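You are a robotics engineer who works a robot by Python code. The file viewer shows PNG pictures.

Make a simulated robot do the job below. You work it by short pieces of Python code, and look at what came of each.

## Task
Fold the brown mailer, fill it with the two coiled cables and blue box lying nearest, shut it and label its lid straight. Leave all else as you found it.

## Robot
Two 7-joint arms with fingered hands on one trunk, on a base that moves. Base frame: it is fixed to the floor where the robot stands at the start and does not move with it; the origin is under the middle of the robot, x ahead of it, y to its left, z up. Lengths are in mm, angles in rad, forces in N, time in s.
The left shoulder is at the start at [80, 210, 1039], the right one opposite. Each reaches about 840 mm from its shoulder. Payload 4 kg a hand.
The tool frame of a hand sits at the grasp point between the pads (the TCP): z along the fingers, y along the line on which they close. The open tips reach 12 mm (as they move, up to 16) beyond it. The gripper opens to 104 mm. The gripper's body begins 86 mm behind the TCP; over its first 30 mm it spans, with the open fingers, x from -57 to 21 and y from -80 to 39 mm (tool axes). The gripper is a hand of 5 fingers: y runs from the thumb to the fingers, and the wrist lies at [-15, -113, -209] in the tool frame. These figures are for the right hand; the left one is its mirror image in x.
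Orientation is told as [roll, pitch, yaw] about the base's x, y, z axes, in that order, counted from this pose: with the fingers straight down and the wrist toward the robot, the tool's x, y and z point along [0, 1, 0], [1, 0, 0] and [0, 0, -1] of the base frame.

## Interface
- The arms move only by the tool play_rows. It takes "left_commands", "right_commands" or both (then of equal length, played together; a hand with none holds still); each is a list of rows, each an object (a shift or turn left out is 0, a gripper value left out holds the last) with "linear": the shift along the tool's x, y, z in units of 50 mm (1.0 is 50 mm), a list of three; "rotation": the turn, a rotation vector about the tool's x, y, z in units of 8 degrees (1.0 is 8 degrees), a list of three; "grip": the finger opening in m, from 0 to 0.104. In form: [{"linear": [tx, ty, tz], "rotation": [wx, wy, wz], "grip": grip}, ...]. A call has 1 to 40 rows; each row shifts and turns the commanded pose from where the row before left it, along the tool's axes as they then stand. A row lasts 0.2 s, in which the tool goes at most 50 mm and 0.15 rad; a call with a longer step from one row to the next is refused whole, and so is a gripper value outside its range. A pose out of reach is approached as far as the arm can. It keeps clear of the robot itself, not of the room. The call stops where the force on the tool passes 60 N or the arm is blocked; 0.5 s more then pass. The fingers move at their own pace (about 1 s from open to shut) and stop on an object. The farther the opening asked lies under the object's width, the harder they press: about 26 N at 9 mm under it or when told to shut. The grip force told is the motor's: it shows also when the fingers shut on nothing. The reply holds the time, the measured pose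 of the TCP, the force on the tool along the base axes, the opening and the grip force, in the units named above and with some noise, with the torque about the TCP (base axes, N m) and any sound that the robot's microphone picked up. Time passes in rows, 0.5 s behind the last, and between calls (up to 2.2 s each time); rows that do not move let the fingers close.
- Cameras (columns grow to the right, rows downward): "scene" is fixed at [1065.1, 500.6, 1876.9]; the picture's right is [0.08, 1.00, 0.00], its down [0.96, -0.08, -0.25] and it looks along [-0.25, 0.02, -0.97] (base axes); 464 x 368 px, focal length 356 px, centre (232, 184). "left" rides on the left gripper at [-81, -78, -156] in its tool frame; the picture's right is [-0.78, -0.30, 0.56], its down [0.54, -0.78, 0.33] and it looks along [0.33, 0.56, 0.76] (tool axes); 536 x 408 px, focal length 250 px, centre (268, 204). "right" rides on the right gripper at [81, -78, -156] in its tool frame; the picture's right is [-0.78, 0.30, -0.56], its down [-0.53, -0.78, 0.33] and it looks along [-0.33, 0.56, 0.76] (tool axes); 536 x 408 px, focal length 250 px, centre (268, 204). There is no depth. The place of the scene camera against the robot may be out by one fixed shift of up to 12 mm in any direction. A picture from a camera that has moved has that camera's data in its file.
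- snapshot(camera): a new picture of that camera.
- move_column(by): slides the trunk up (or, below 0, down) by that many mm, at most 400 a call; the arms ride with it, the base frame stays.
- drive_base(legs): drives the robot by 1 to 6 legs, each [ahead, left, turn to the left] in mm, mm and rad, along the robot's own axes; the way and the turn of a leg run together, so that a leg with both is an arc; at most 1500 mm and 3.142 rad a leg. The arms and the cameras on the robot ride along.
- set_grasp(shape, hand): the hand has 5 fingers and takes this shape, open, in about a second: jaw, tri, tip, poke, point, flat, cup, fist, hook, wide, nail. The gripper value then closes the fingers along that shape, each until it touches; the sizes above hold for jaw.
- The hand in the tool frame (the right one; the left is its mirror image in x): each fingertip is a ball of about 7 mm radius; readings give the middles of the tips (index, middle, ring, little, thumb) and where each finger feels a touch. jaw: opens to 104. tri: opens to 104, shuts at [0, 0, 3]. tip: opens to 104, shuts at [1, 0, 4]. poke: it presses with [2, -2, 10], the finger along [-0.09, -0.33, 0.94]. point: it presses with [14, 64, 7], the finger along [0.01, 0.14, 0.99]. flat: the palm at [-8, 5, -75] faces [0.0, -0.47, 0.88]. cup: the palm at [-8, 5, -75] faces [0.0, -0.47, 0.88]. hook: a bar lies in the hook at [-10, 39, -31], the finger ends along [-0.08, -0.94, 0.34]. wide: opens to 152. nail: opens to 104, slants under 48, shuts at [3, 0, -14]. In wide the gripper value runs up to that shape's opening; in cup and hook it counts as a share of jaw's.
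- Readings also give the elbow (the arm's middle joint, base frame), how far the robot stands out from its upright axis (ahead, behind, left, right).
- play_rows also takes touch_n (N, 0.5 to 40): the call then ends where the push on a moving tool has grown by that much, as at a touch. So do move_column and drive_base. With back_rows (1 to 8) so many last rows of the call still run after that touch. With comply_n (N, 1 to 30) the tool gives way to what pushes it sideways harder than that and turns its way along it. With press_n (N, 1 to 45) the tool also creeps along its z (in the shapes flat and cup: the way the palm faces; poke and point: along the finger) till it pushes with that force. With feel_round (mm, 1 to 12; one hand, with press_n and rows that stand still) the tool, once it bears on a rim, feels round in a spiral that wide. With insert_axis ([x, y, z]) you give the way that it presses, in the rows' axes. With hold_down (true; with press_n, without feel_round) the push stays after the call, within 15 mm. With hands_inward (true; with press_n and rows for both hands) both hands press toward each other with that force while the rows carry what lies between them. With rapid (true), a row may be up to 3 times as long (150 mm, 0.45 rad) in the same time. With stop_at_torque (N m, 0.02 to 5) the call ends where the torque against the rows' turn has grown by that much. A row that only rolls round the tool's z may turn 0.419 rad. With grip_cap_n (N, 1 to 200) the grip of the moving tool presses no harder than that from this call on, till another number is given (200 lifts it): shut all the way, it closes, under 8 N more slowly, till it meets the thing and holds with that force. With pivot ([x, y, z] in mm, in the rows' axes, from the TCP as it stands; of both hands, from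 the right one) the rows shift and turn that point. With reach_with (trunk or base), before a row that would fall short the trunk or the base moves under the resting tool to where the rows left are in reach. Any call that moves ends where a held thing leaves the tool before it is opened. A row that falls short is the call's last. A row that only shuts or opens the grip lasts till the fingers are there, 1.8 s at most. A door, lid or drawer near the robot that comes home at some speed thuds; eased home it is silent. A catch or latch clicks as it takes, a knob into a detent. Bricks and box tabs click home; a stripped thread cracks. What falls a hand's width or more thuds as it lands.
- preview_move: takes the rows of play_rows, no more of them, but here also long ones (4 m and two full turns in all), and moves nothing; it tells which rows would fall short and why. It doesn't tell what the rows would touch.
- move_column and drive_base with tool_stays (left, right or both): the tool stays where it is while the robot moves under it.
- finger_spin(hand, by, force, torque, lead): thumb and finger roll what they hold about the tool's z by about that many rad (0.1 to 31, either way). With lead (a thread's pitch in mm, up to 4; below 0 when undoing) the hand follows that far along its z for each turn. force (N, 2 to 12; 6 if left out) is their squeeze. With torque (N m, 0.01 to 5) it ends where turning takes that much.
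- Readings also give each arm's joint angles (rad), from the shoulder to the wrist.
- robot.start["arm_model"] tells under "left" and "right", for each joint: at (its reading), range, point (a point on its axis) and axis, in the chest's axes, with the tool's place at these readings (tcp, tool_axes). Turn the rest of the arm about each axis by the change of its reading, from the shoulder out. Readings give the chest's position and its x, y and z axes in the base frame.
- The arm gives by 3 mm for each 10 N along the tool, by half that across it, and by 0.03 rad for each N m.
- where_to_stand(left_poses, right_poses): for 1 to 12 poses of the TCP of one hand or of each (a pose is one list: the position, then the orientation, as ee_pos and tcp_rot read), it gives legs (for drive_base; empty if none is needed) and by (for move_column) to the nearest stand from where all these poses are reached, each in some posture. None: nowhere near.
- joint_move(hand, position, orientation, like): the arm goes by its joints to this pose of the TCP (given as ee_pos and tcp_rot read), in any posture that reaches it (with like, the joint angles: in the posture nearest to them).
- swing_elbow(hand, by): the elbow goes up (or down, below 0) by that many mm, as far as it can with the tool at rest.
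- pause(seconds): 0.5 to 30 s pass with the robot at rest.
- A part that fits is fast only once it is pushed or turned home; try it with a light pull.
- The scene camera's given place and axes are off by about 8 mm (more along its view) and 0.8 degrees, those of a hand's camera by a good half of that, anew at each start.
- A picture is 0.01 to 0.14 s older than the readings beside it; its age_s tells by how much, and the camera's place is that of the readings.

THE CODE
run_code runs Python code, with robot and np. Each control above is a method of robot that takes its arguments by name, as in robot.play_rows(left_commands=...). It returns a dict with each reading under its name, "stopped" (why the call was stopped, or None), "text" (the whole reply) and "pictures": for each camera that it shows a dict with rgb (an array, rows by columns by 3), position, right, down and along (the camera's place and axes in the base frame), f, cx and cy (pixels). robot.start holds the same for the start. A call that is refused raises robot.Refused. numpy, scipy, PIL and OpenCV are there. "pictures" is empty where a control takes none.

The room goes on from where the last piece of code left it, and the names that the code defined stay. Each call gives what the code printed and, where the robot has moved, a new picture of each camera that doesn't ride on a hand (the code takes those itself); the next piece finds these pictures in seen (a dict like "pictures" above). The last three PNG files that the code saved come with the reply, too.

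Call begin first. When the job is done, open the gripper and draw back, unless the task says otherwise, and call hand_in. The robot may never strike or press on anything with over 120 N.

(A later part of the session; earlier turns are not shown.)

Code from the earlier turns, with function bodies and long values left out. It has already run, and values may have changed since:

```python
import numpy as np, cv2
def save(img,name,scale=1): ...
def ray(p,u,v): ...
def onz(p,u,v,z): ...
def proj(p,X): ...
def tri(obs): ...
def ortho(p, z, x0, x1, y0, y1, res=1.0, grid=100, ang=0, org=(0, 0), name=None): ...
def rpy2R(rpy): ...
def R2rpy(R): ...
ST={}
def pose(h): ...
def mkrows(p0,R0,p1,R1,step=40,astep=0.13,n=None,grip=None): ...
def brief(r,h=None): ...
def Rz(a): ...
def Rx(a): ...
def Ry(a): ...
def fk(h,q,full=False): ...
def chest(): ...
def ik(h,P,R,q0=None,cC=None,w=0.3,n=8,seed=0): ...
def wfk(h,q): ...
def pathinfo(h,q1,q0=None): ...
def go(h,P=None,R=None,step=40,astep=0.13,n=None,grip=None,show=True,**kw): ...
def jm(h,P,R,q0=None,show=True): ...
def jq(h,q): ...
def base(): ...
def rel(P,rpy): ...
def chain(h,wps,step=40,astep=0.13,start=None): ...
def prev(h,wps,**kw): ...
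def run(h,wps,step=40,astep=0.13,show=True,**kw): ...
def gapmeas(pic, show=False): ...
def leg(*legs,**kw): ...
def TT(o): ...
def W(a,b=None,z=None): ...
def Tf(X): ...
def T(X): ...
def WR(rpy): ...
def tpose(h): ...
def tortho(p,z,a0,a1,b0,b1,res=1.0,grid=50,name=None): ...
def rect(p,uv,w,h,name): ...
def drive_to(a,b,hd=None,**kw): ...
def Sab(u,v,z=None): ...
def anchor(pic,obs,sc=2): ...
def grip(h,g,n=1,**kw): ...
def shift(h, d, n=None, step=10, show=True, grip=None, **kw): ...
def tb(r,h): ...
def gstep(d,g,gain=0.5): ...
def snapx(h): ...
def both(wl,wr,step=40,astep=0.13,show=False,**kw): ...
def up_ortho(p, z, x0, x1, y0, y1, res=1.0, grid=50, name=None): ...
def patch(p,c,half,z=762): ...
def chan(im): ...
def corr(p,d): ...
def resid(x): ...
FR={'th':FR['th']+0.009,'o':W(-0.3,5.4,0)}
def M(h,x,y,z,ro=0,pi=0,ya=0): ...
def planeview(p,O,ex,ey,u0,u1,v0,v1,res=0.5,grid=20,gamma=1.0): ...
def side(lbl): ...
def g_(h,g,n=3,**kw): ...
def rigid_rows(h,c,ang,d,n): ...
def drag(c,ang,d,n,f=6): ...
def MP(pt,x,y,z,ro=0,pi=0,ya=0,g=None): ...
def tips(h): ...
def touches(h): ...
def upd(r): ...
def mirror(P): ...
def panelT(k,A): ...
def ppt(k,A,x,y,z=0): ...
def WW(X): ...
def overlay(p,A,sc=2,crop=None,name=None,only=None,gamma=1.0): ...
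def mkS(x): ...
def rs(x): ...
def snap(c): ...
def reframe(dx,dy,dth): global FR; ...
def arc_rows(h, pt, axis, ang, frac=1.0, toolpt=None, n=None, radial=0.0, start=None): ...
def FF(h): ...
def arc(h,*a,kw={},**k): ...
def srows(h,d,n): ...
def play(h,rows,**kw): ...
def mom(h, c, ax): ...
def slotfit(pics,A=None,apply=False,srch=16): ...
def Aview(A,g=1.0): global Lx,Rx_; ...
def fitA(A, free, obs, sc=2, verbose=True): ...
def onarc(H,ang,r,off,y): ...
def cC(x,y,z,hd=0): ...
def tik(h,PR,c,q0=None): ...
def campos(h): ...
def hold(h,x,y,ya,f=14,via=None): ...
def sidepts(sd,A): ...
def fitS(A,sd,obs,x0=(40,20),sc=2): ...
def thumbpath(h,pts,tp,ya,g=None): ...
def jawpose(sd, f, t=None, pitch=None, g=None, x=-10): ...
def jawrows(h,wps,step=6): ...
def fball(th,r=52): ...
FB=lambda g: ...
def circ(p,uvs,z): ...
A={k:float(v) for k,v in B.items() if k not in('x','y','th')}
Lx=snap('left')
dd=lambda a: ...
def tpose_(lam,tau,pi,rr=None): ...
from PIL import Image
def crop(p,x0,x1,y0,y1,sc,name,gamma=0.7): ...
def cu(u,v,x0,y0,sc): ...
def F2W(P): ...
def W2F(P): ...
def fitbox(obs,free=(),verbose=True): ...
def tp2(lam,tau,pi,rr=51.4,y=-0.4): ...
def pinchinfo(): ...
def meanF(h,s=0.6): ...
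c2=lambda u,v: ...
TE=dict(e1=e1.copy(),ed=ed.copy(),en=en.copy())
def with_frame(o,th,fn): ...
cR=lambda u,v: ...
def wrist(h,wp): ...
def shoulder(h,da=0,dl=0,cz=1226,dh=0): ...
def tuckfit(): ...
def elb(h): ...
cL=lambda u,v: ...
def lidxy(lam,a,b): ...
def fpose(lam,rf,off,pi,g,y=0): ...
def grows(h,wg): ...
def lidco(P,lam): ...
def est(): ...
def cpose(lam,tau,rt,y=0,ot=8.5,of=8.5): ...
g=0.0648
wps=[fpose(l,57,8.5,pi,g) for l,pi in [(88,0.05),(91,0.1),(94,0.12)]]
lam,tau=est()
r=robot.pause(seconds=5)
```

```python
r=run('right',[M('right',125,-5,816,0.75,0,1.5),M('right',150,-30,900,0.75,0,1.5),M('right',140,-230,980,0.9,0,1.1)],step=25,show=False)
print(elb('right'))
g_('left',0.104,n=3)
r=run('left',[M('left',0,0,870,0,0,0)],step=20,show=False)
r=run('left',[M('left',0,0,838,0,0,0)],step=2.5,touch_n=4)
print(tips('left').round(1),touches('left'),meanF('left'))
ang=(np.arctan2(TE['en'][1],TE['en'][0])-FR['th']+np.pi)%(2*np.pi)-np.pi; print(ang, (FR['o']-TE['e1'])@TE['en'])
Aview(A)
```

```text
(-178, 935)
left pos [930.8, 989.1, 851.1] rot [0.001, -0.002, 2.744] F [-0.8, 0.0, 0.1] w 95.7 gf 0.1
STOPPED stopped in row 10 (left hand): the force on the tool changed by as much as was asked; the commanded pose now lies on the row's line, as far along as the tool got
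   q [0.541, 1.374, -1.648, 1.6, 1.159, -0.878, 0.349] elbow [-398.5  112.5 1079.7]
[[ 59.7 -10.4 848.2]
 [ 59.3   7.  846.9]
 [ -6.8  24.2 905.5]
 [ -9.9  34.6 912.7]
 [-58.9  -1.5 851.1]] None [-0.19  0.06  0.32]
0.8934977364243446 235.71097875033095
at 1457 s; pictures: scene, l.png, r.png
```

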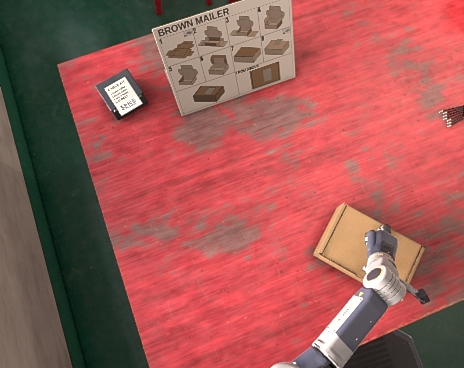

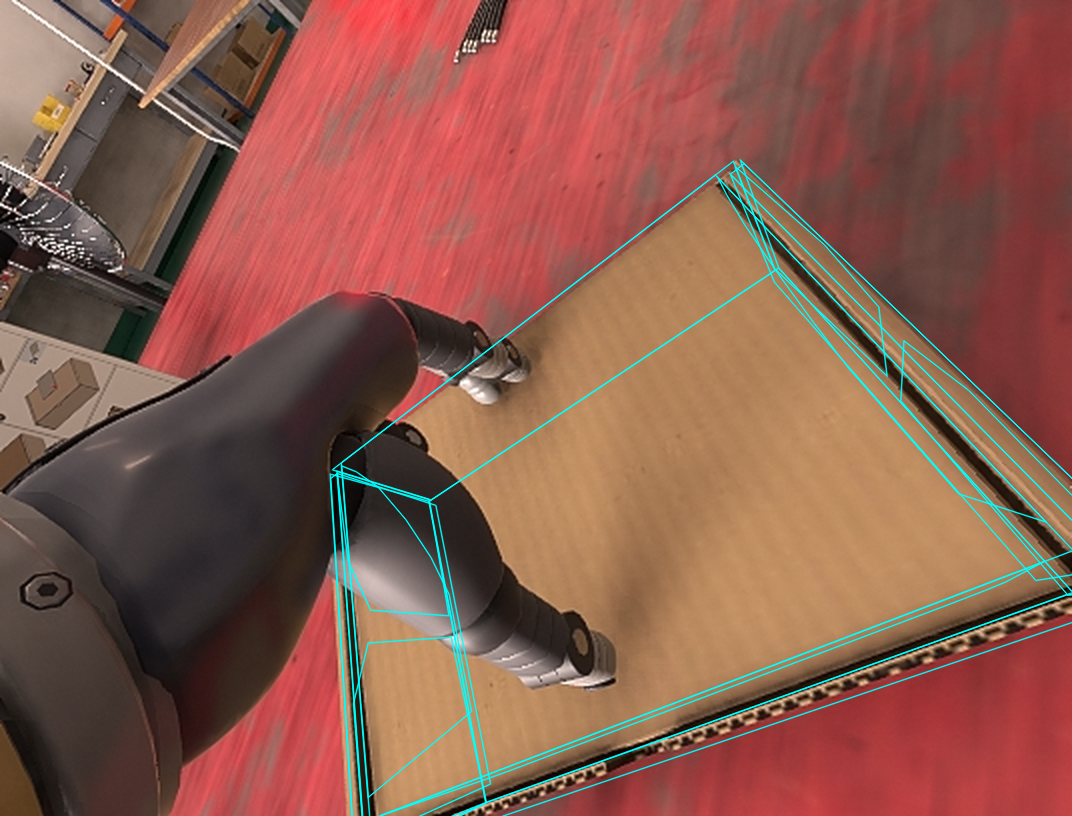

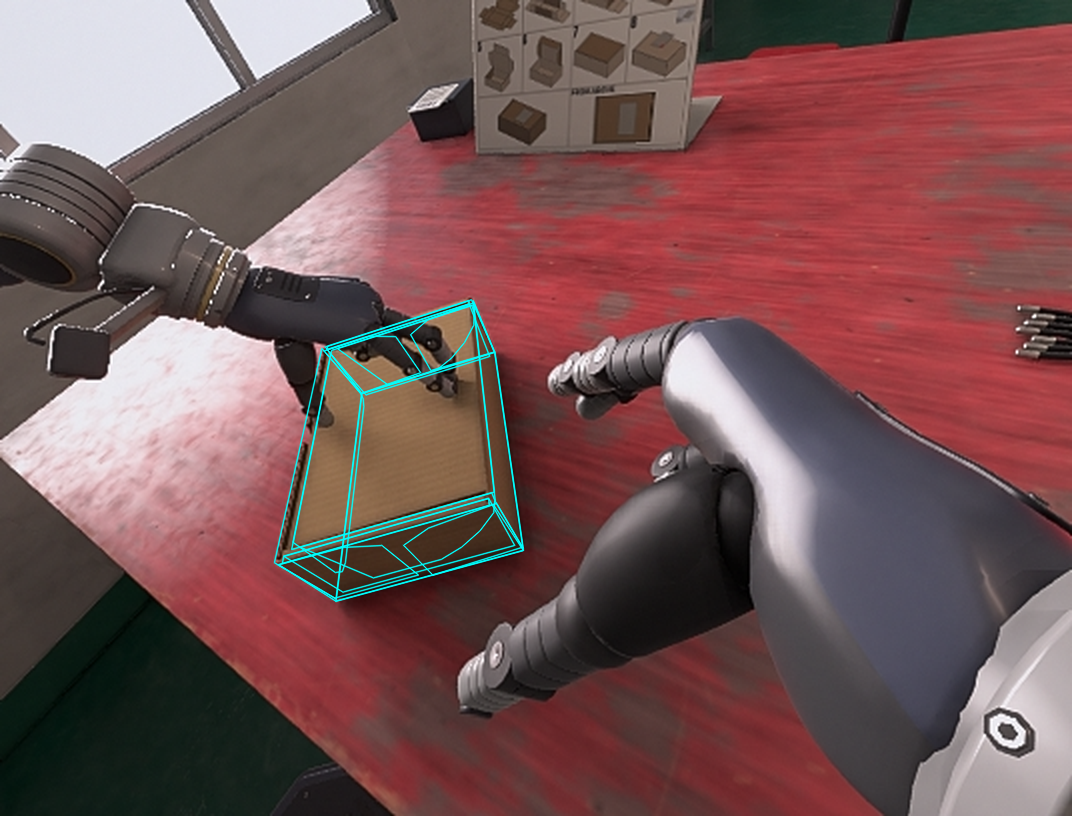

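```python
r=run('left',[M('left',0,0,848.5,0,-0.052,0)],step=2,show=False)
print(tips('left').round(1),touches('left'),meanF('left'))
rows=rigid_rows('left',np.array([0,0,848.]),ang,[0,0,0],24)
print(robot.preview_move(left_commands=rows)['text'][:200])
r=play('left',rows,press_n=5)
print(tpose('left'))
reframe(0,0,ang)
Aview(A)
```

```text
[[ 59.   -7.6 849.6]
 [ 58.7   9.8 848.2]
 [-10.4  27.5 903.2]
 [-13.7  37.9 910.2]
 [-59.6   1.5 846.4]] [None, [61.6, 13.8, 841.9], None, None, [-58.9, 2.0, 838.3]] [-0.1  -0.53  0.42]
every row is in reach
left fingertips at the last pose, as now bent (base frame): [[876.0, 967.0, 849.0], [885.0, 951.0, 848.0], [954.0, 969.0, 904.0], [961.0, 960.0, 909.0], [985.0, 1015.0, 845.0]]
left T [ -3.1   1.9 849. ] [-0.002 -0.052  0.885] F [-1.1  2.1  6.3] w 93.5 gf 0.1 touch [None, None, None, None, [-4.1, -62.9, 7.4]]
    tips [[41.7, 42.3, 849.1], [-39.6, -41.7, 845.4]] touches [None, None, None, None, [-39.5, -49.0, 838.3]] other F [ 0.4 -0.8 -0.5]
(array([ -3.14027552,   1.92378244, 849.        ]), array([-0.002     , -0.052     ,  0.88477376]))
at 1466 s; pictures: scene, l.png, r.png
```

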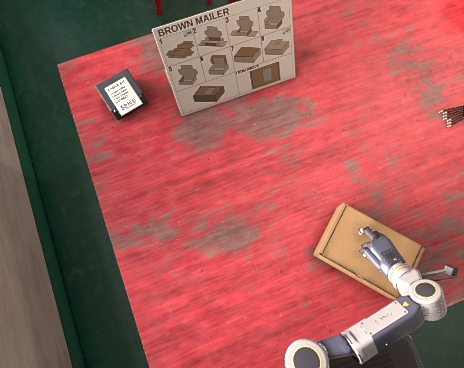

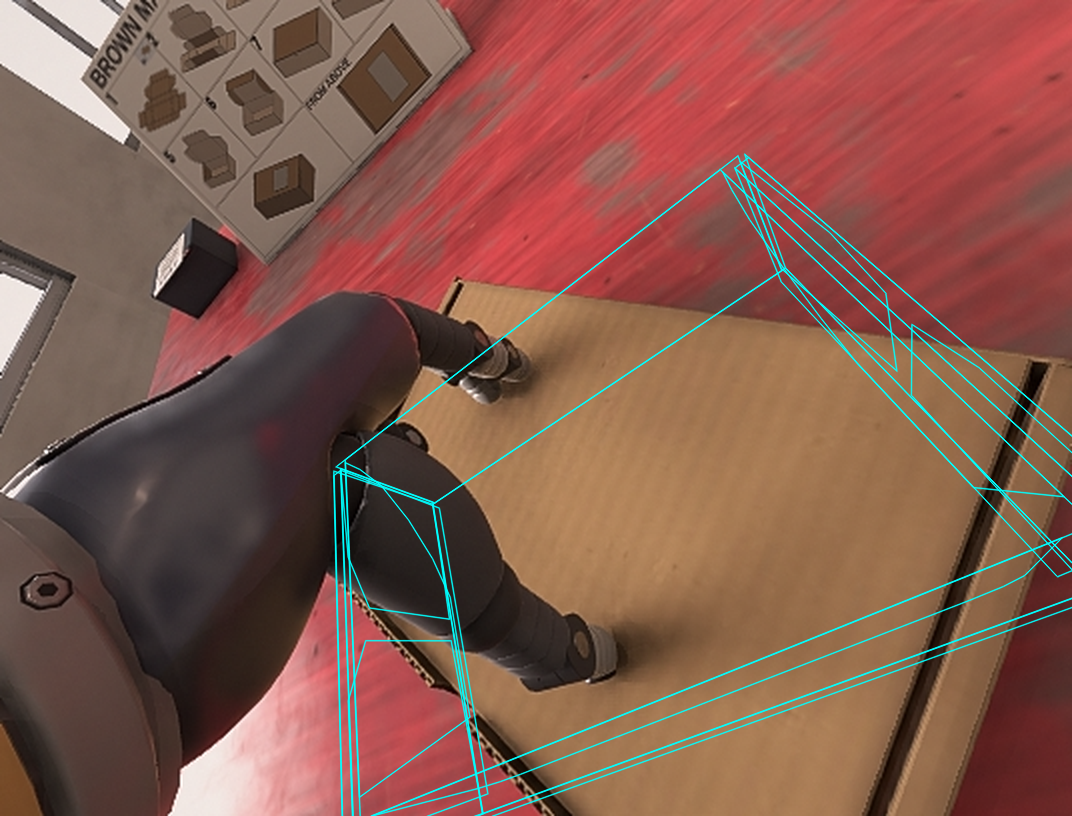

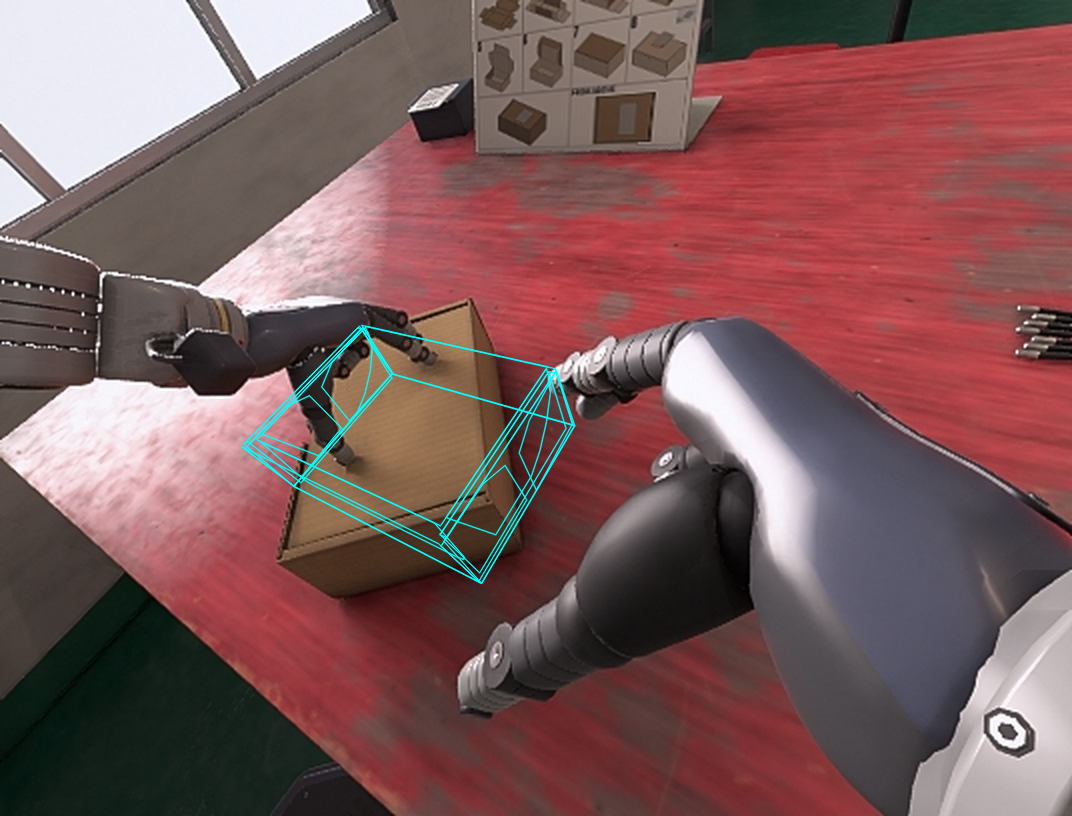

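```python
shift('left',[0,0,50],step=10,show=False)
g_('left',0.0,n=5); g_('right',0.0,n=5)
def bxy(x,y,th): return (x*np.cos(th)-y*np.sin(th),x*np.sin(th)+y*np.cos(th))
def LP(th,d,zz): return M('left',*bxy(86+d,95,th),zz,0,0,-0.6)
def RP(th,d,zz): return M('right',*bxy(-86-d,-95,th),zz,0,0,0.7)
th0=-ang
print(tpose('right'))
pl=[LP(th0,30,900),LP(th0,30,828)]; pr=[M('right',-60,-220,960,0.3,0,0.5),M('right',-150,-60,920,0,0,0.7),RP(th0,30,900),RP(th0,30,828)]
prev('left',pl+[LP(t,22,828) for t in np.linspace(th0,0.05,5)]); prev('right',pr+[RP(t,22,828) for t in np.linspace(th0,0.05,5)])
```

```text
(array([ -89.73159469, -254.77847611,  978.        ]), array([ 0.899     , -0.001     ,  0.20727602]))
12 every row is in reach
21 every row is in reach
at 1480 s; pictures: scene
```

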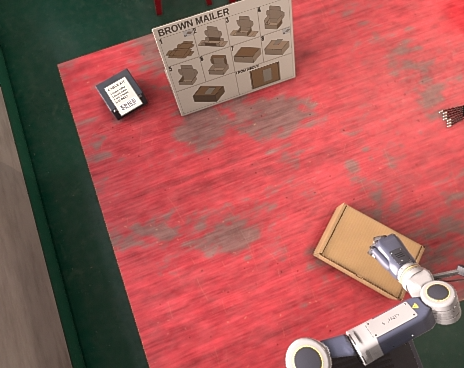

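```python
r=run('left',pl[:1],step=25,show=False); r=run('left',pl[1:],step=8,touch_n=4)
r=run('right',pr[:3],step=25,show=False); r=run('right',pr[3:],step=8,touch_n=4)
reframe(0,0,th0); Aview(A); print(tips('left').round(0),tips('right').round(0)); reframe(0,0,-th0)
```

```text
left pos [788.4, 946.0, 827.3] rot [0.004, 0.005, 3.038] F [0.1, -1.3, -0.1] w 0.0 gf 20.3
   q [0.157, 1.258, -1.351, 0.904, 1.033, -0.916, 0.258] elbow [-137.6  273.2 1040.2]
right pos [1073.6, 1030.4, 826.1] rot [0.002, 0.002, -1.941] F [-0.5, 0.8, 0.0] w 0.0 gf 18.2
   q [0.541, 0.867, -1.588, 2.03, 0.552, -1.312, 0.606] elbow [-280.6 -336.4  942.6]
[[119.  86. 823.]
 [111. 103. 826.]
 [102. 117. 893.]
 [ 97. 128. 898.]
 [115.  93. 827.]] [[-124.  -92.  822.]
 [-107.  -93.  823.]
 [ -90. -100.  891.]
 [ -78.  -99.  895.]
 [-115.  -96.  825.]]
at 1493 s; pictures: scene, l.png, r.png
```

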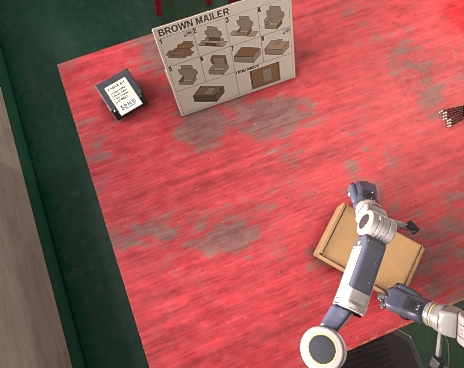

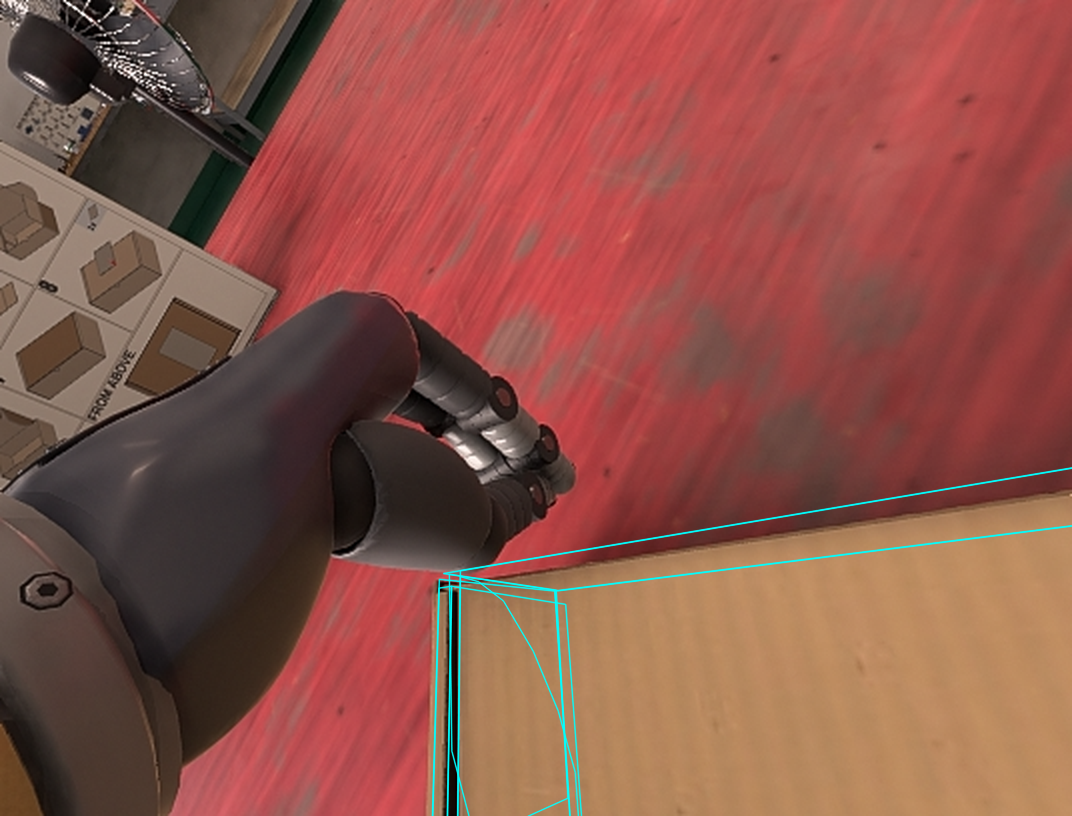

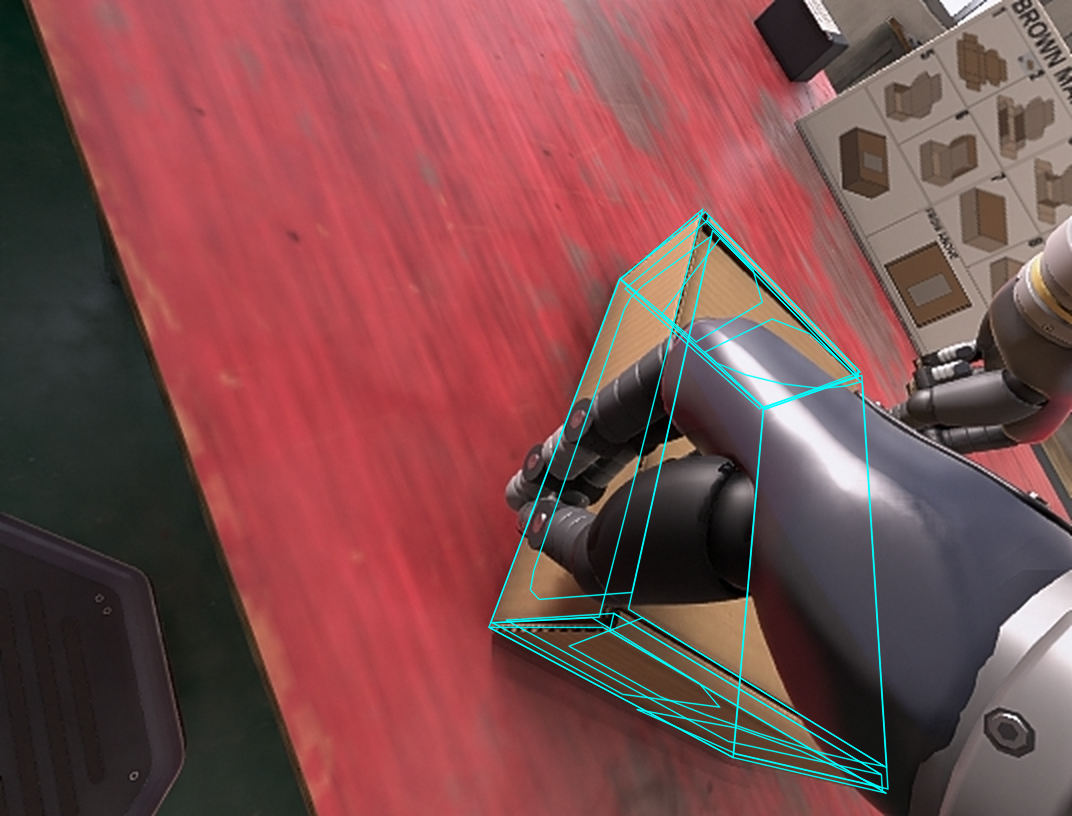

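```python
ths=np.linspace(th0,0.0,9)
r=both([LP(t,18,828) for t in ths],[RP(t,18,828) for t in ths],step=5,touch_n=8)
print(r['stopped'],touches('left'),touches('right'))
r=both([LP(0,35,830),LP(0,35,900)],[RP(0,35,830),RP(0,35,900)],step=12)
Aview(A)
```

```text
None None [None, [-76.9, -88.2, 838.8], None, None, None]
at 1503 s; pictures: scene, l.png, r.png
```

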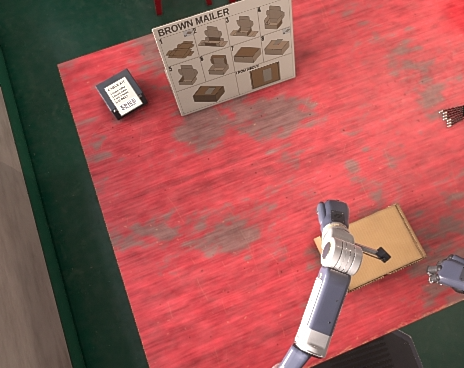

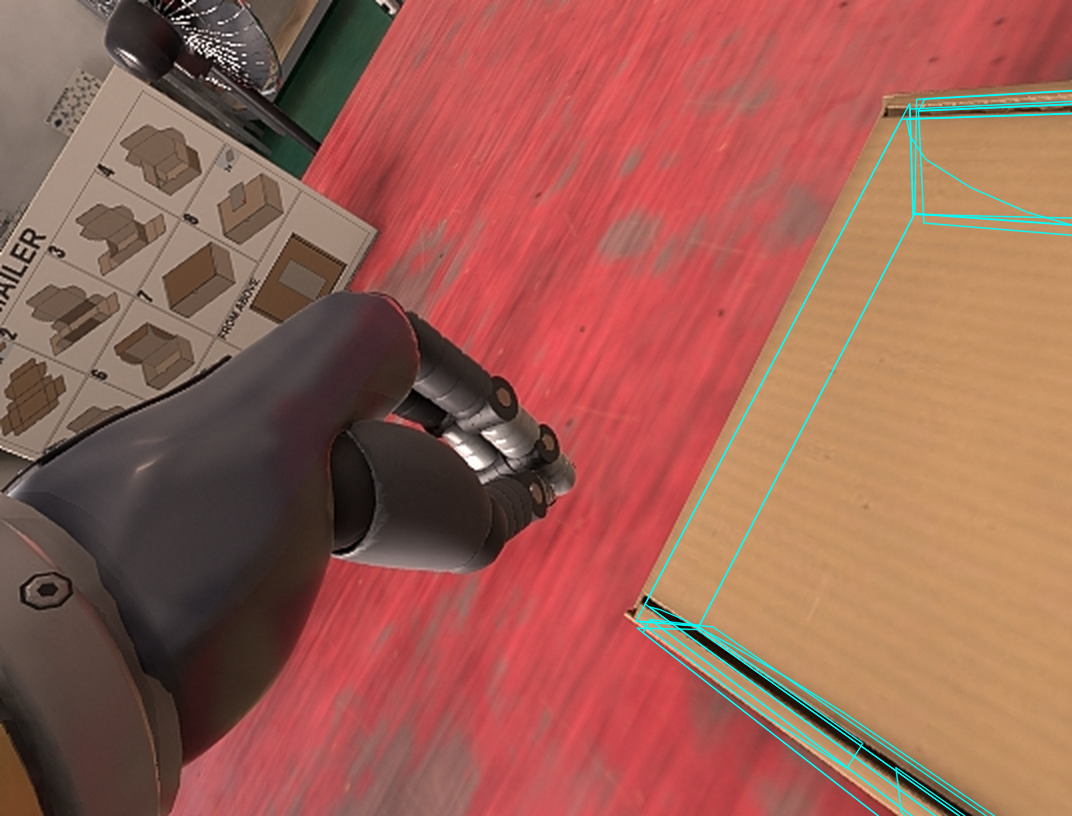

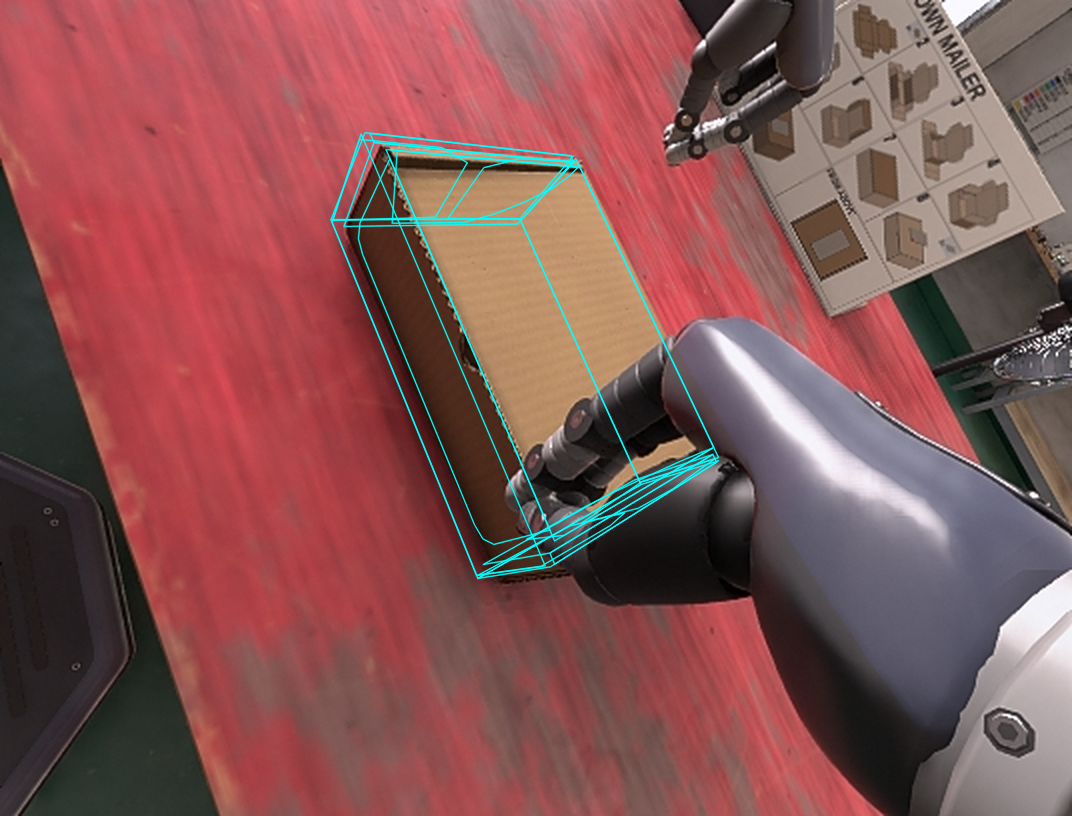

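```python
def TAB(P): 
    d=np.array(P,float)-TE['e1']; return np.array([1478-d@TE['en'],-135+d@TE['ed'],P[2]])
def TABW(a,b,z=0): 
    P=TE['e1']+(1478-a)*TE['en']+(b+135)*TE['ed']; P[2]=z; return P
def hdT(): return (base()[1]-np.arctan2(TE['ed'][1],TE['ed'][0])+np.pi)%(2*np.pi)-np.pi   # 0 = facing +b
print(TAB(base()[0]),hdT(),TAB(FR['o']))
print(ST['text'][-330:])
```

```text
[1761.88335737  539.50495028    0.        ] 1.4850723477417658 [1242.28902125  568.32841974    0.        ]
ight joints allow a turn about the tool's z of: [2.269, -3.491]
trunk travel left (down, up): [-511.0, 329.0]
robot x, y, heading: [1401.2, 1209.4, -2.732]
stands out: [683.0, 270.0, 457.0, 512.0]
chest position: [1398.1, 1205.3, 1137.7]
chest axes: [[-0.9172, -0.3984, -0.0027], [0.3984, -0.9172, 0.0001], [-0.0025, -0.001, 1.0]]
at 1503 s; pictures: none, as the robot has not moved
```

```python
BOXT=dict(o=TAB(FR['o']),th=FR['th'])
r=both([M('left',60,120,1000,0,0,-0.5)],[M('right',-100,-130,1000,0,0,0.5)],step=30)
r=upd(robot.move_column(by=200))
TL=lambda:rel([390,150,1130],[0,-0.1,-0.35]); TR=lambda:rel([390,-170,1130],[0,-0.1,0.35])
prev('left',[TL()]); prev('right',[TR()])
r=run('right',[TR()],step=35); r=run('left',[TL()],step=35)
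def so(): return [l for l in ST['text'].split('\n') if 'stands out' in l or 'chest position' in l]
print(so())
```

```text
5 every row is in reach
3 every row is in reach
right pos [977.8, 1210.6, 1129.7] rot [-0.001, -0.102, -2.383] F [0.1, -0.3, 0.3] w 0.0 gf 18.0
   q [1.286, 1.082, -1.415, 2.381, 0.885, -1.398, 0.586] elbow [-422.8 -449.  1191.7]
left pos [1103.4, 916.6, 1129.2] rot [0.001, -0.096, -3.079] F [-0.4, -0.1, -0.1] w 0.0 gf 19.8
   q [1.155, 1.21, -1.457, 2.372, 0.862, -1.374, 0.778] elbow [-302.   490.1 1224.3]
['stands out: [434.0, 270.0, 544.0, 544.0]', 'chest position: [1399.3, 1205.5, 1333.3]']
at 1510 s; pictures: scene
```

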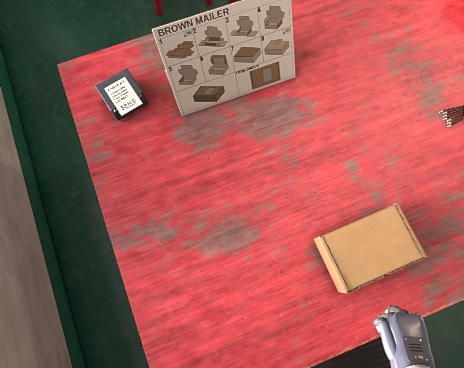

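```python
for h in ('right','left'):
    r=upd(robot.swing_elbow(hand=h,by=-250)); print(r['stopped'],so(),ST[h+'_elbow'],ST[h+'_joint angles'])
```

```text
None ['stands out: [434.0, 270.0, 545.0, 302.0]', 'chest position: [1400.1, 1204.6, 1334.9]'] [1156.4, 1373.9, 1047.5] [0.417, 0.356, -0.319, 2.375, 0.428, -1.963, -0.106]
None ['stands out: [433.0, 270.0, 323.0, 303.0]', 'chest position: [1399.8, 1206.0, 1336.1]'] [1357.4, 891.9, 1050.7] [0.517, 0.398, -0.578, 2.37, 0.401, -1.922, 0.052]
at 1514 s; pictures: scene
```

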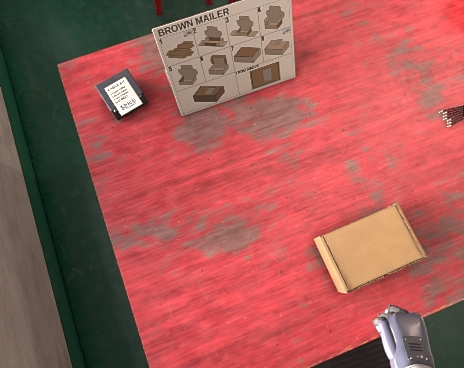

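```python
def goto(a,b,hd=None,**kw):
    B,h=base(); d=Rz(-h)@(TABW(a,b)-B)
    return leg([d[0],d[1],0 if hd is None else hd-hdT()],**kw)
r=goto(1870,540)
r=leg([0,0,-hdT()*1.0])
print(TAB(base()[0]),hdT(),so())
GL=lambda:rel([102,531,1000],[0,0.152,1.122])
prev('left',[rel([420,380,1150],[0,-0.3,0.4]),GL()])
```

```text
moved [-111.1   -3. ] -0.001 stopped None dt 1.8 []
moved [-2.3 -6.4] 4.764 stopped None dt 3.9 []
[1875.70082004  539.16555391    0.        ] -0.03511295943782011 ['stands out: [433.0, 270.0, 323.0, 302.0]', 'chest position: [1499.9, 1262.2, 1336.6]']
16 every row is in reach
at 1520 s; pictures: scene
```

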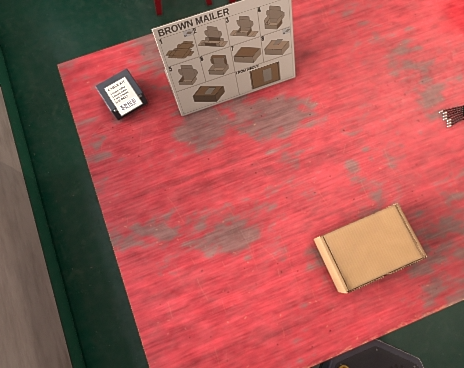

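```python
r=run('left',[rel([420,380,1150],[0,-0.3,0.4]),GL()],step=40)
print(so())
p=snap('left'); save(p,'l.png') if False else Image.fromarray(p['rgb']).resize((1072,816),Image.BICUBIC).save('l.png')
def R_(P):
    B,h=base(); return Rz(-h)@(np.array(P,float)-B)
```

```text
left pos [983.0, 1118.5, 1003.3] rot [0.003, 0.148, -3.133] F [0.3, -0.3, -0.9] w 0.0 gf 20.3
   q [1.4, 0.134, 0.278, 2.063, 0.227, -1.759, -0.48] elbow [-406.1  -61.5 1035.4]
['stands out: [432.0, 270.0, 589.0, 302.0]', 'chest position: [1500.3, 1260.7, 1335.7]']
at 1524 s; pictures: scene, l.png
```

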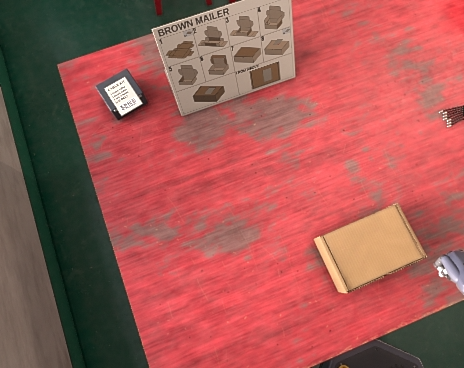

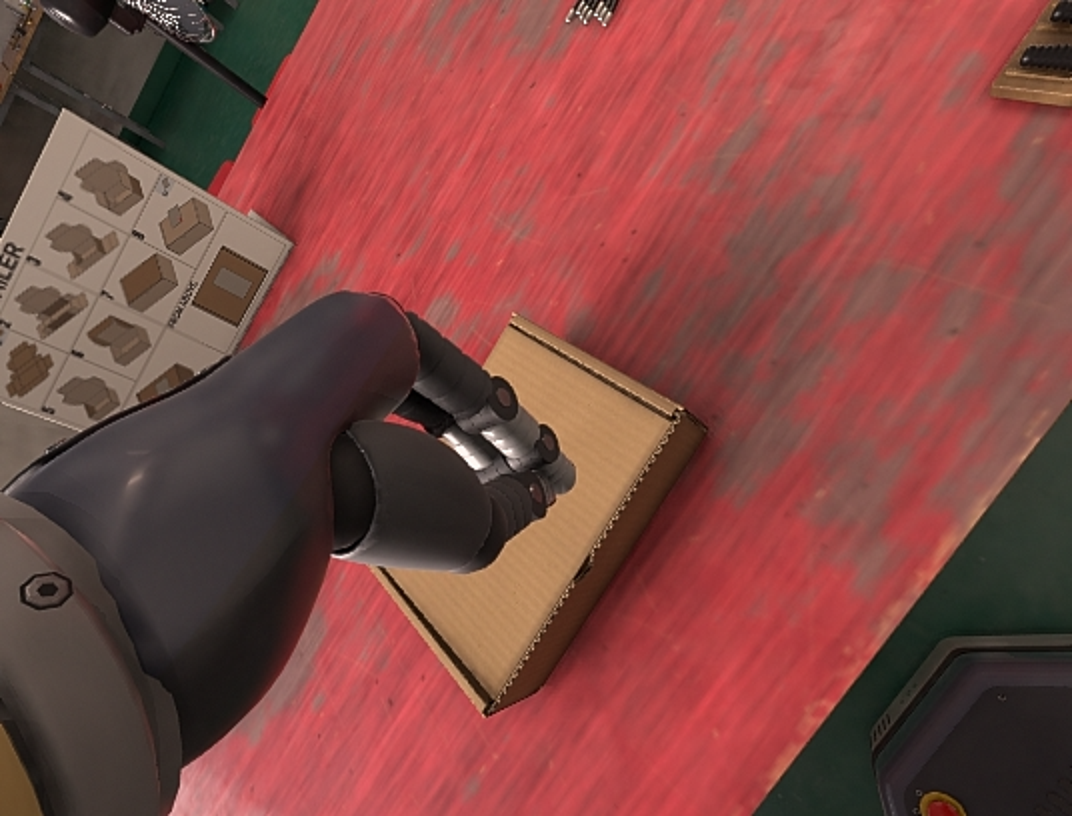

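```python
q1=R_(onz(p,752/2,815/2,760)); q2=R_(onz(p,1071/2,402/2,760)); print(q1,q2,np.arctan2(q2[1]-q1[1],q2[0]-q1[0]))
def setTE(qa,qb,a=1478,corner=None):
    # qa->qb along +b on the front edge (robot frame); keep b of the base
    B,h=base(); bb=TAB(B)[1]
    ed=Rz(h)@(qb-qa); ed[2]=0; ed/=np.linalg.norm(ed); en=np.array([-ed[1],ed[0],0]); P=B+Rz(h)@qa
    e1=P-((P-B)@ed+bb+135)*ed
    TE.update(e1=e1,ed=ed,en=en)
setTE(q1,q2); print(TAB(base()[0]),hdT())
r=goto(1870,100,0.0); print(TAB(base()[0]),hdT())
p=snap('left'); Image.fromarray(p['rgb']).resize((1072,816),Image.BICUBIC).save('l.png')
```

```text
[-35.21330875 392.83029782 760.        ] [287.43293282 393.82364406 760.        ] 0.003078737542938664
[1870.93684844  539.16555391    0.        ] -0.0030787375429386366
moved [-456.9   -4.4] 0.021 stopped None dt 3.3 []
[1873.96588096   82.24849911    0.        ] 0.01792126245706127
at 1527 s; pictures: scene, l.png
```

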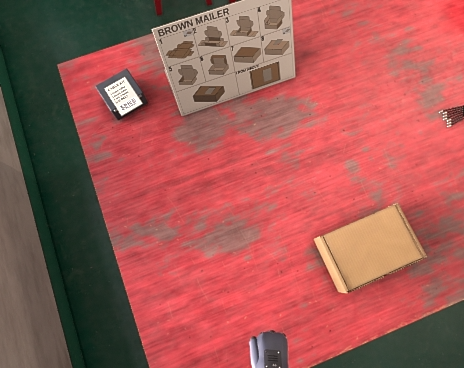

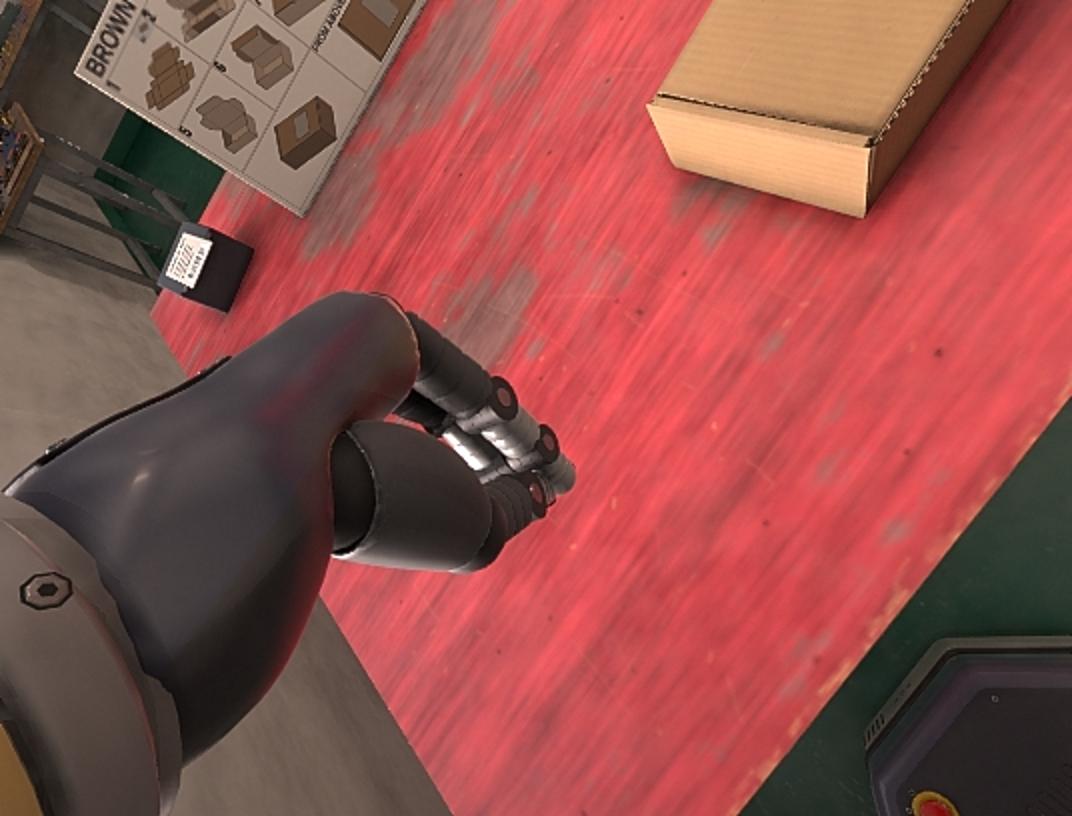

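```python
def anchor2(p,front,end):
    f=[onz(p,u/2,v/2,760) for u,v in front]; e=[onz(p,u/2,v/2,760) for u,v in end]
    ed=f[1]-f[0]; ed/=np.linalg.norm(ed); en=e[1]-e[0]; en/=np.linalg.norm(en)
    print('perp err',np.arcsin(ed@en))
    ed2=np.array([en[1],-en[0],0]); ed=(ed+2*ed2); ed/=np.linalg.norm(ed); en=np.array([-ed[1],ed[0],0])
    fm=(f[0]+f[1])/2; e1=fm-((fm-e[0])@ed)*ed
    TE.update(e1=e1,ed=ed,en=en); print(TAB(base()[0]),hdT())
anchor2(p,[(737,815),(1071,396)],[(452,815),(150,316)])
r=goto(1870,-250,0.0); print(TAB(base()[0]),hdT())
p=snap('left'); Image.fromarray((255*(p['rgb']/255.)**0.7).astype(np.uint8)).resize((1072,816),Image.BICUBIC).save('l.png')
B,h=base(); im=ortho(p,0,-1600,0,-550,400,1.5,50,ang=h-np.pi/2,org=B[:2]); Image.fromarray((255*(im/255.)**0.5).astype(np.uint8)).save('m1.png')
```

```text
perp err 0.0016800114285687939
[1872.52561694   98.96024582    0.        ] 0.008564177921210447
moved [-359.     4.6] -0.007 stopped None dt 2.9 []
[1871.04183042 -260.0192778     0.        ] 0.0015641779212103302
at 1530 s; pictures: scene, l.png, m1.png
```

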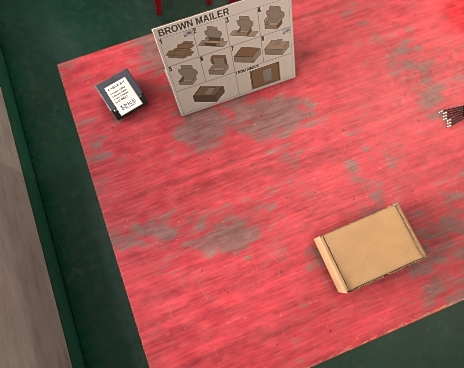

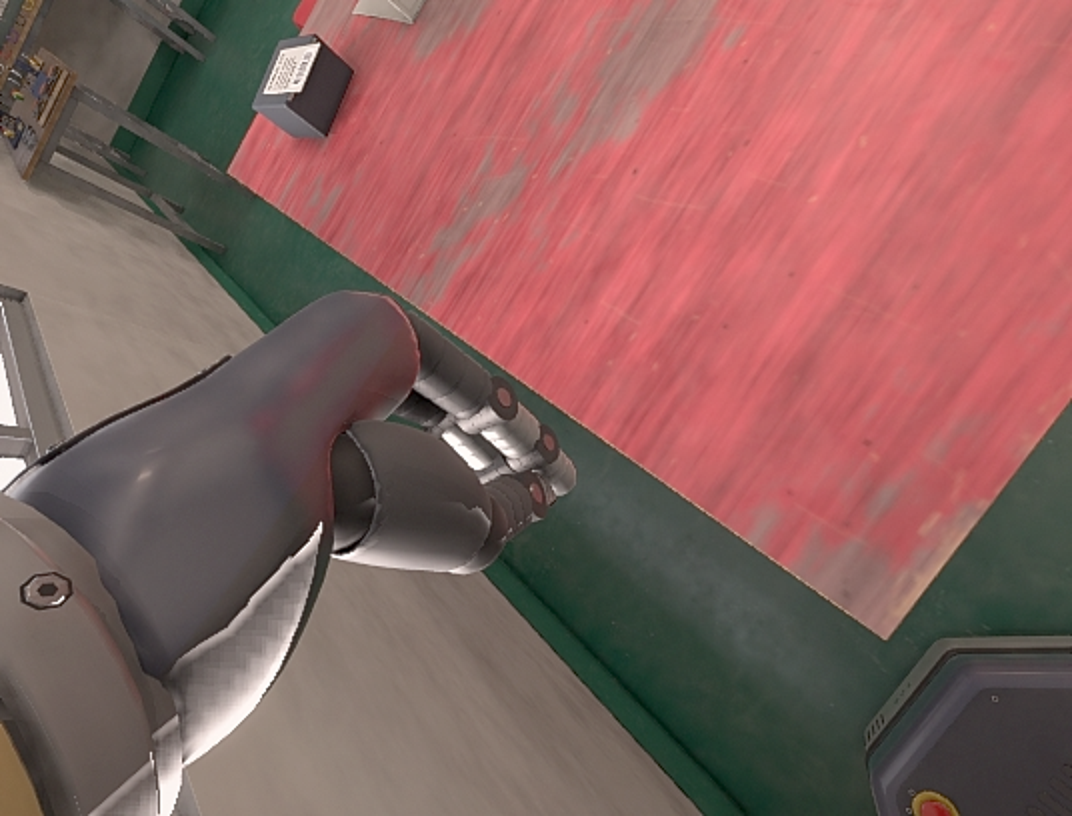

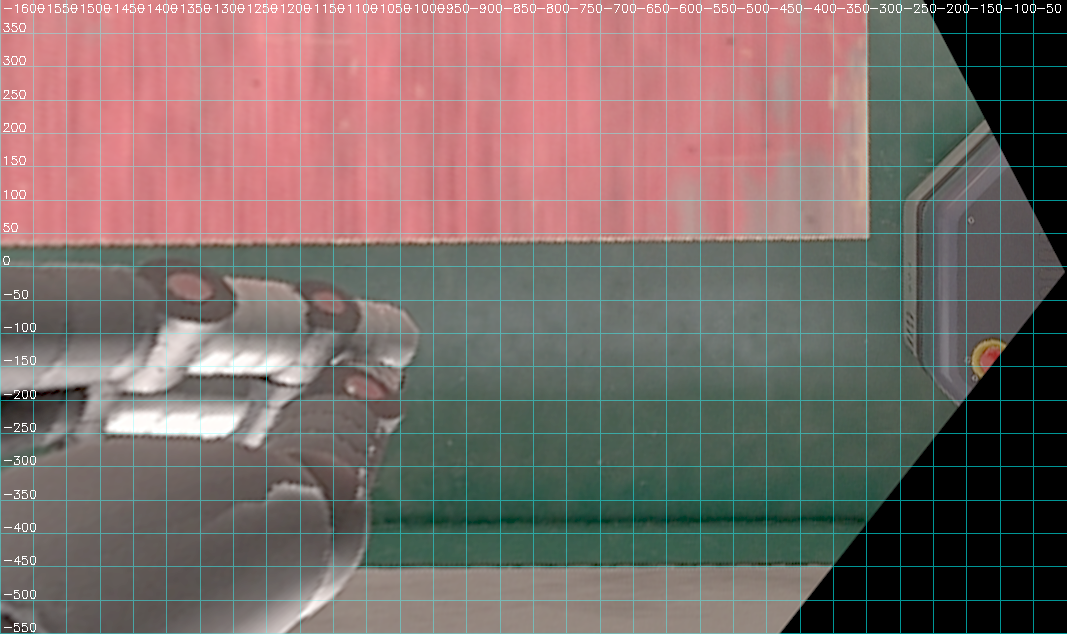

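```python
def gapL(show=False):
    pic=snap('left'); b,h=base(); ang=h-np.pi/2; out={}
    def fit(pts):
        pts=np.array(pts,float)
        for _ in range(3):
            c=np.polyfit(pts[:,0],pts[:,1],1); e=np.abs(np.polyval(c,pts[:,0])-pts[:,1]); pts=pts[e<max(1.5,2*np.median(e))]
        return c
    im=ortho(pic,760,-1100,-400,120,330,1.0,0,ang=ang,org=b[:2]).astype(float); g=im[...,0]-im[...,1]; pts=[]
    for u in range(10,690,10):
        col=g[:,u-3:u+4].mean(1)
        if (col[:30]>15).all() and (col<3).any(): pts.append((-1100+u,330-np.argmax(col<3)))
    if len(pts)>8: out['table']=fit(pts)
    im0=ortho(pic,0,-1020,-400,-480,-200,1.0,0,ang=ang,org=b[:2]).astype(float); pt=[];pb=[]
    for u in range(10,610,12):
        col=im0[:,u-6:u+7].mean(1)
        if col[-1].sum()<30: continue
        k=np.argmax(np.diff(cv2.GaussianBlur(col[:,0:1],(1,7),2)[:,0])); pt.append((-1020+u,-200-k))
        gc=cv2.GaussianBlur(col[:,1:2],(1,5),1.5)[:,0]; lo=max(0,k-80); pb.append((-1020+u,-200-(lo+np.argmin(gc[lo:max(lo+1,k-30)]))))
    out['top']=fit(pt); out['bot']=fit(pb)
    print({k:(round(v[0],4),round(v[1],1),round(np.polyval(v,-600),1)) for k,v in out.items()})
    if show:
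        im=ortho(pic,0,-1600,0,-550,400,1.5,50,ang=ang,org=b[:2]); Image.fromarray((255*(im/255.)**0.5).astype(np.uint8)).save('m1.png')
    return out
g=gapL()
r=leg([-60,40,0]); g=gapL(True)
```

```text
{'top': (np.float64(0.0069), np.float64(-444.7), np.float64(-448.8)), 'bot': (np.float64(0.0058), np.float64(-375.5), np.float64(-379.0))}
moved [-60.8  40.5] 0.002 stopped None dt 1.6 []
{'table': (np.float64(0.005), np.float64(174.6), np.float64(171.6)), 'top': (np.float64(0.0051), np.float64(-377.5), np.float64(-380.5)), 'bot': (np.float64(0.0014), np.float64(-317.5), np.float64(-318.3))}
at 1532 s; pictures: scene, m1.png
```

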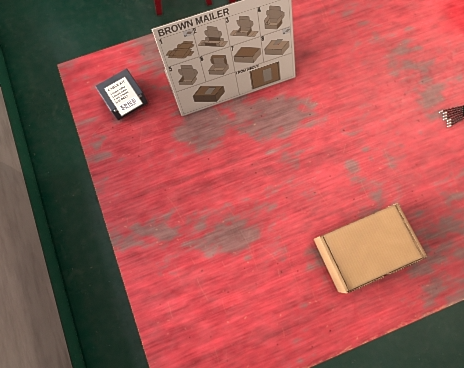

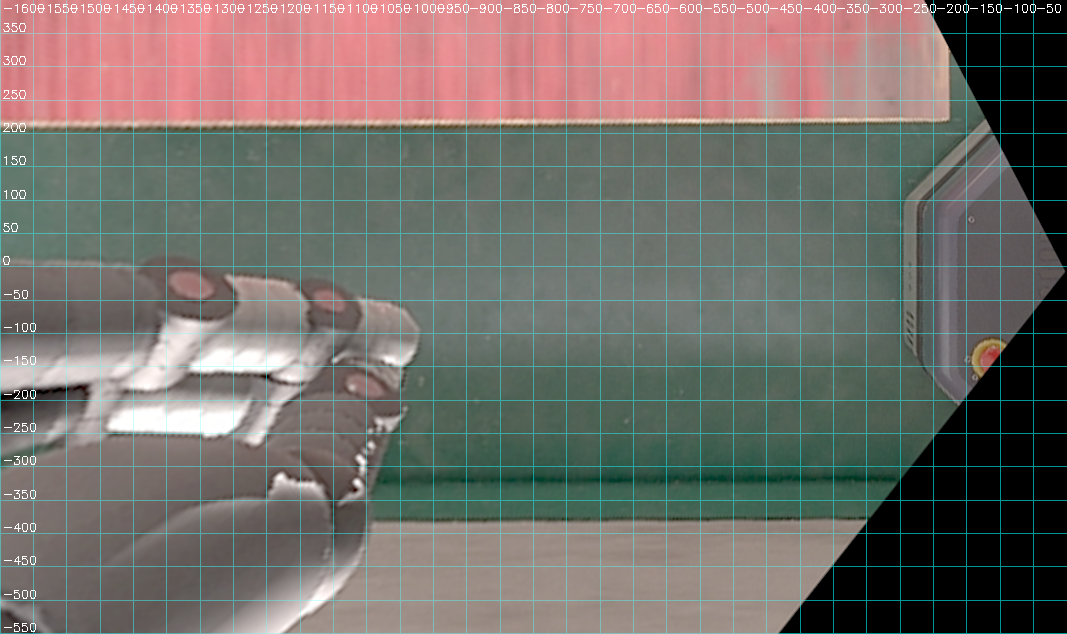

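```python
def gstepL(d,g,gain=0.7,tgt=216):
    # d>0: to the robot's left (-a)
    sl=np.median([g[k][0] for k in g])
    if 'table' in g: off=np.polyval(g['table'],-600)+600*sl-tgt
    else: off=(np.polyval(g['top'],-600)+600*sl+332)/1.12
    r=leg([gain*off-sl*d,d,0.5*sl if abs(sl)>0.005 else 0])
    return r,gapL()
r=leg([-38,40,0.004]); g=gapL()
r,g=gstepL(60,g); print(TAB(base()[0]))
```

```text
moved [-41.1  40. ] 0.0 stopped None dt 1.6 []
{'table': (np.float64(-0.013), np.float64(193.7), np.float64(201.6)), 'top': (np.float64(0.0083), np.float64(-332.5), np.float64(-337.4)), 'bot': (np.float64(0.003), np.float64(-277.5), np.float64(-279.3))}
moved [-9.1 62.5] 0.002 stopped None dt 1.6 []
{'table': (np.float64(-0.0243), np.float64(191.3), np.float64(205.9)), 'top': (np.float64(0.0045), np.float64(-324.1), np.float64(-326.8)), 'bot': (np.float64(0.0012), np.float64(-268.9), np.float64(-269.6))}
[1728.26749943 -371.43781491    0.        ]
at 1535 s; pictures: scene
```

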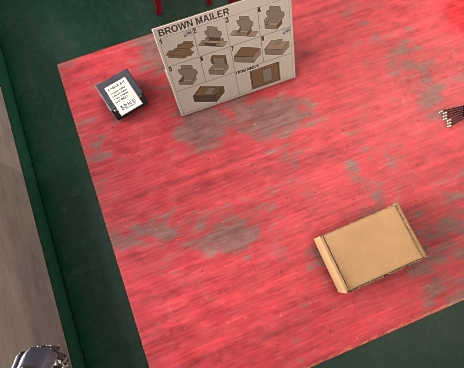

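```python
r=leg([9,0,0]); g=gapL(True)
p=snap('left'); Image.fromarray((255*(p['rgb']/255.)**0.6).astype(np.uint8)).resize((1072,816),Image.BICUBIC).save('l.png')
B,h=base(); im=ortho(p,760,-1000,-200,100,350,0.7,50,ang=h-np.pi/2,org=B[:2]); Image.fromarray((255*(im/255.)**0.6).astype(np.uint8)).save('m2.png')
```

```text
moved [10.2  0.6] 0.0 stopped None dt 1.3 []
{'table': (np.float64(-0.0133), np.float64(194.2), np.float64(202.2)), 'top': (np.float64(0.002), np.float64(-334.5), np.float64(-335.7)), 'bot': (np.float64(0.0024), np.float64(-276.3), np.float64(-277.7))}
at 1536 s; pictures: scene, m1.png, l.png, m2.png
```

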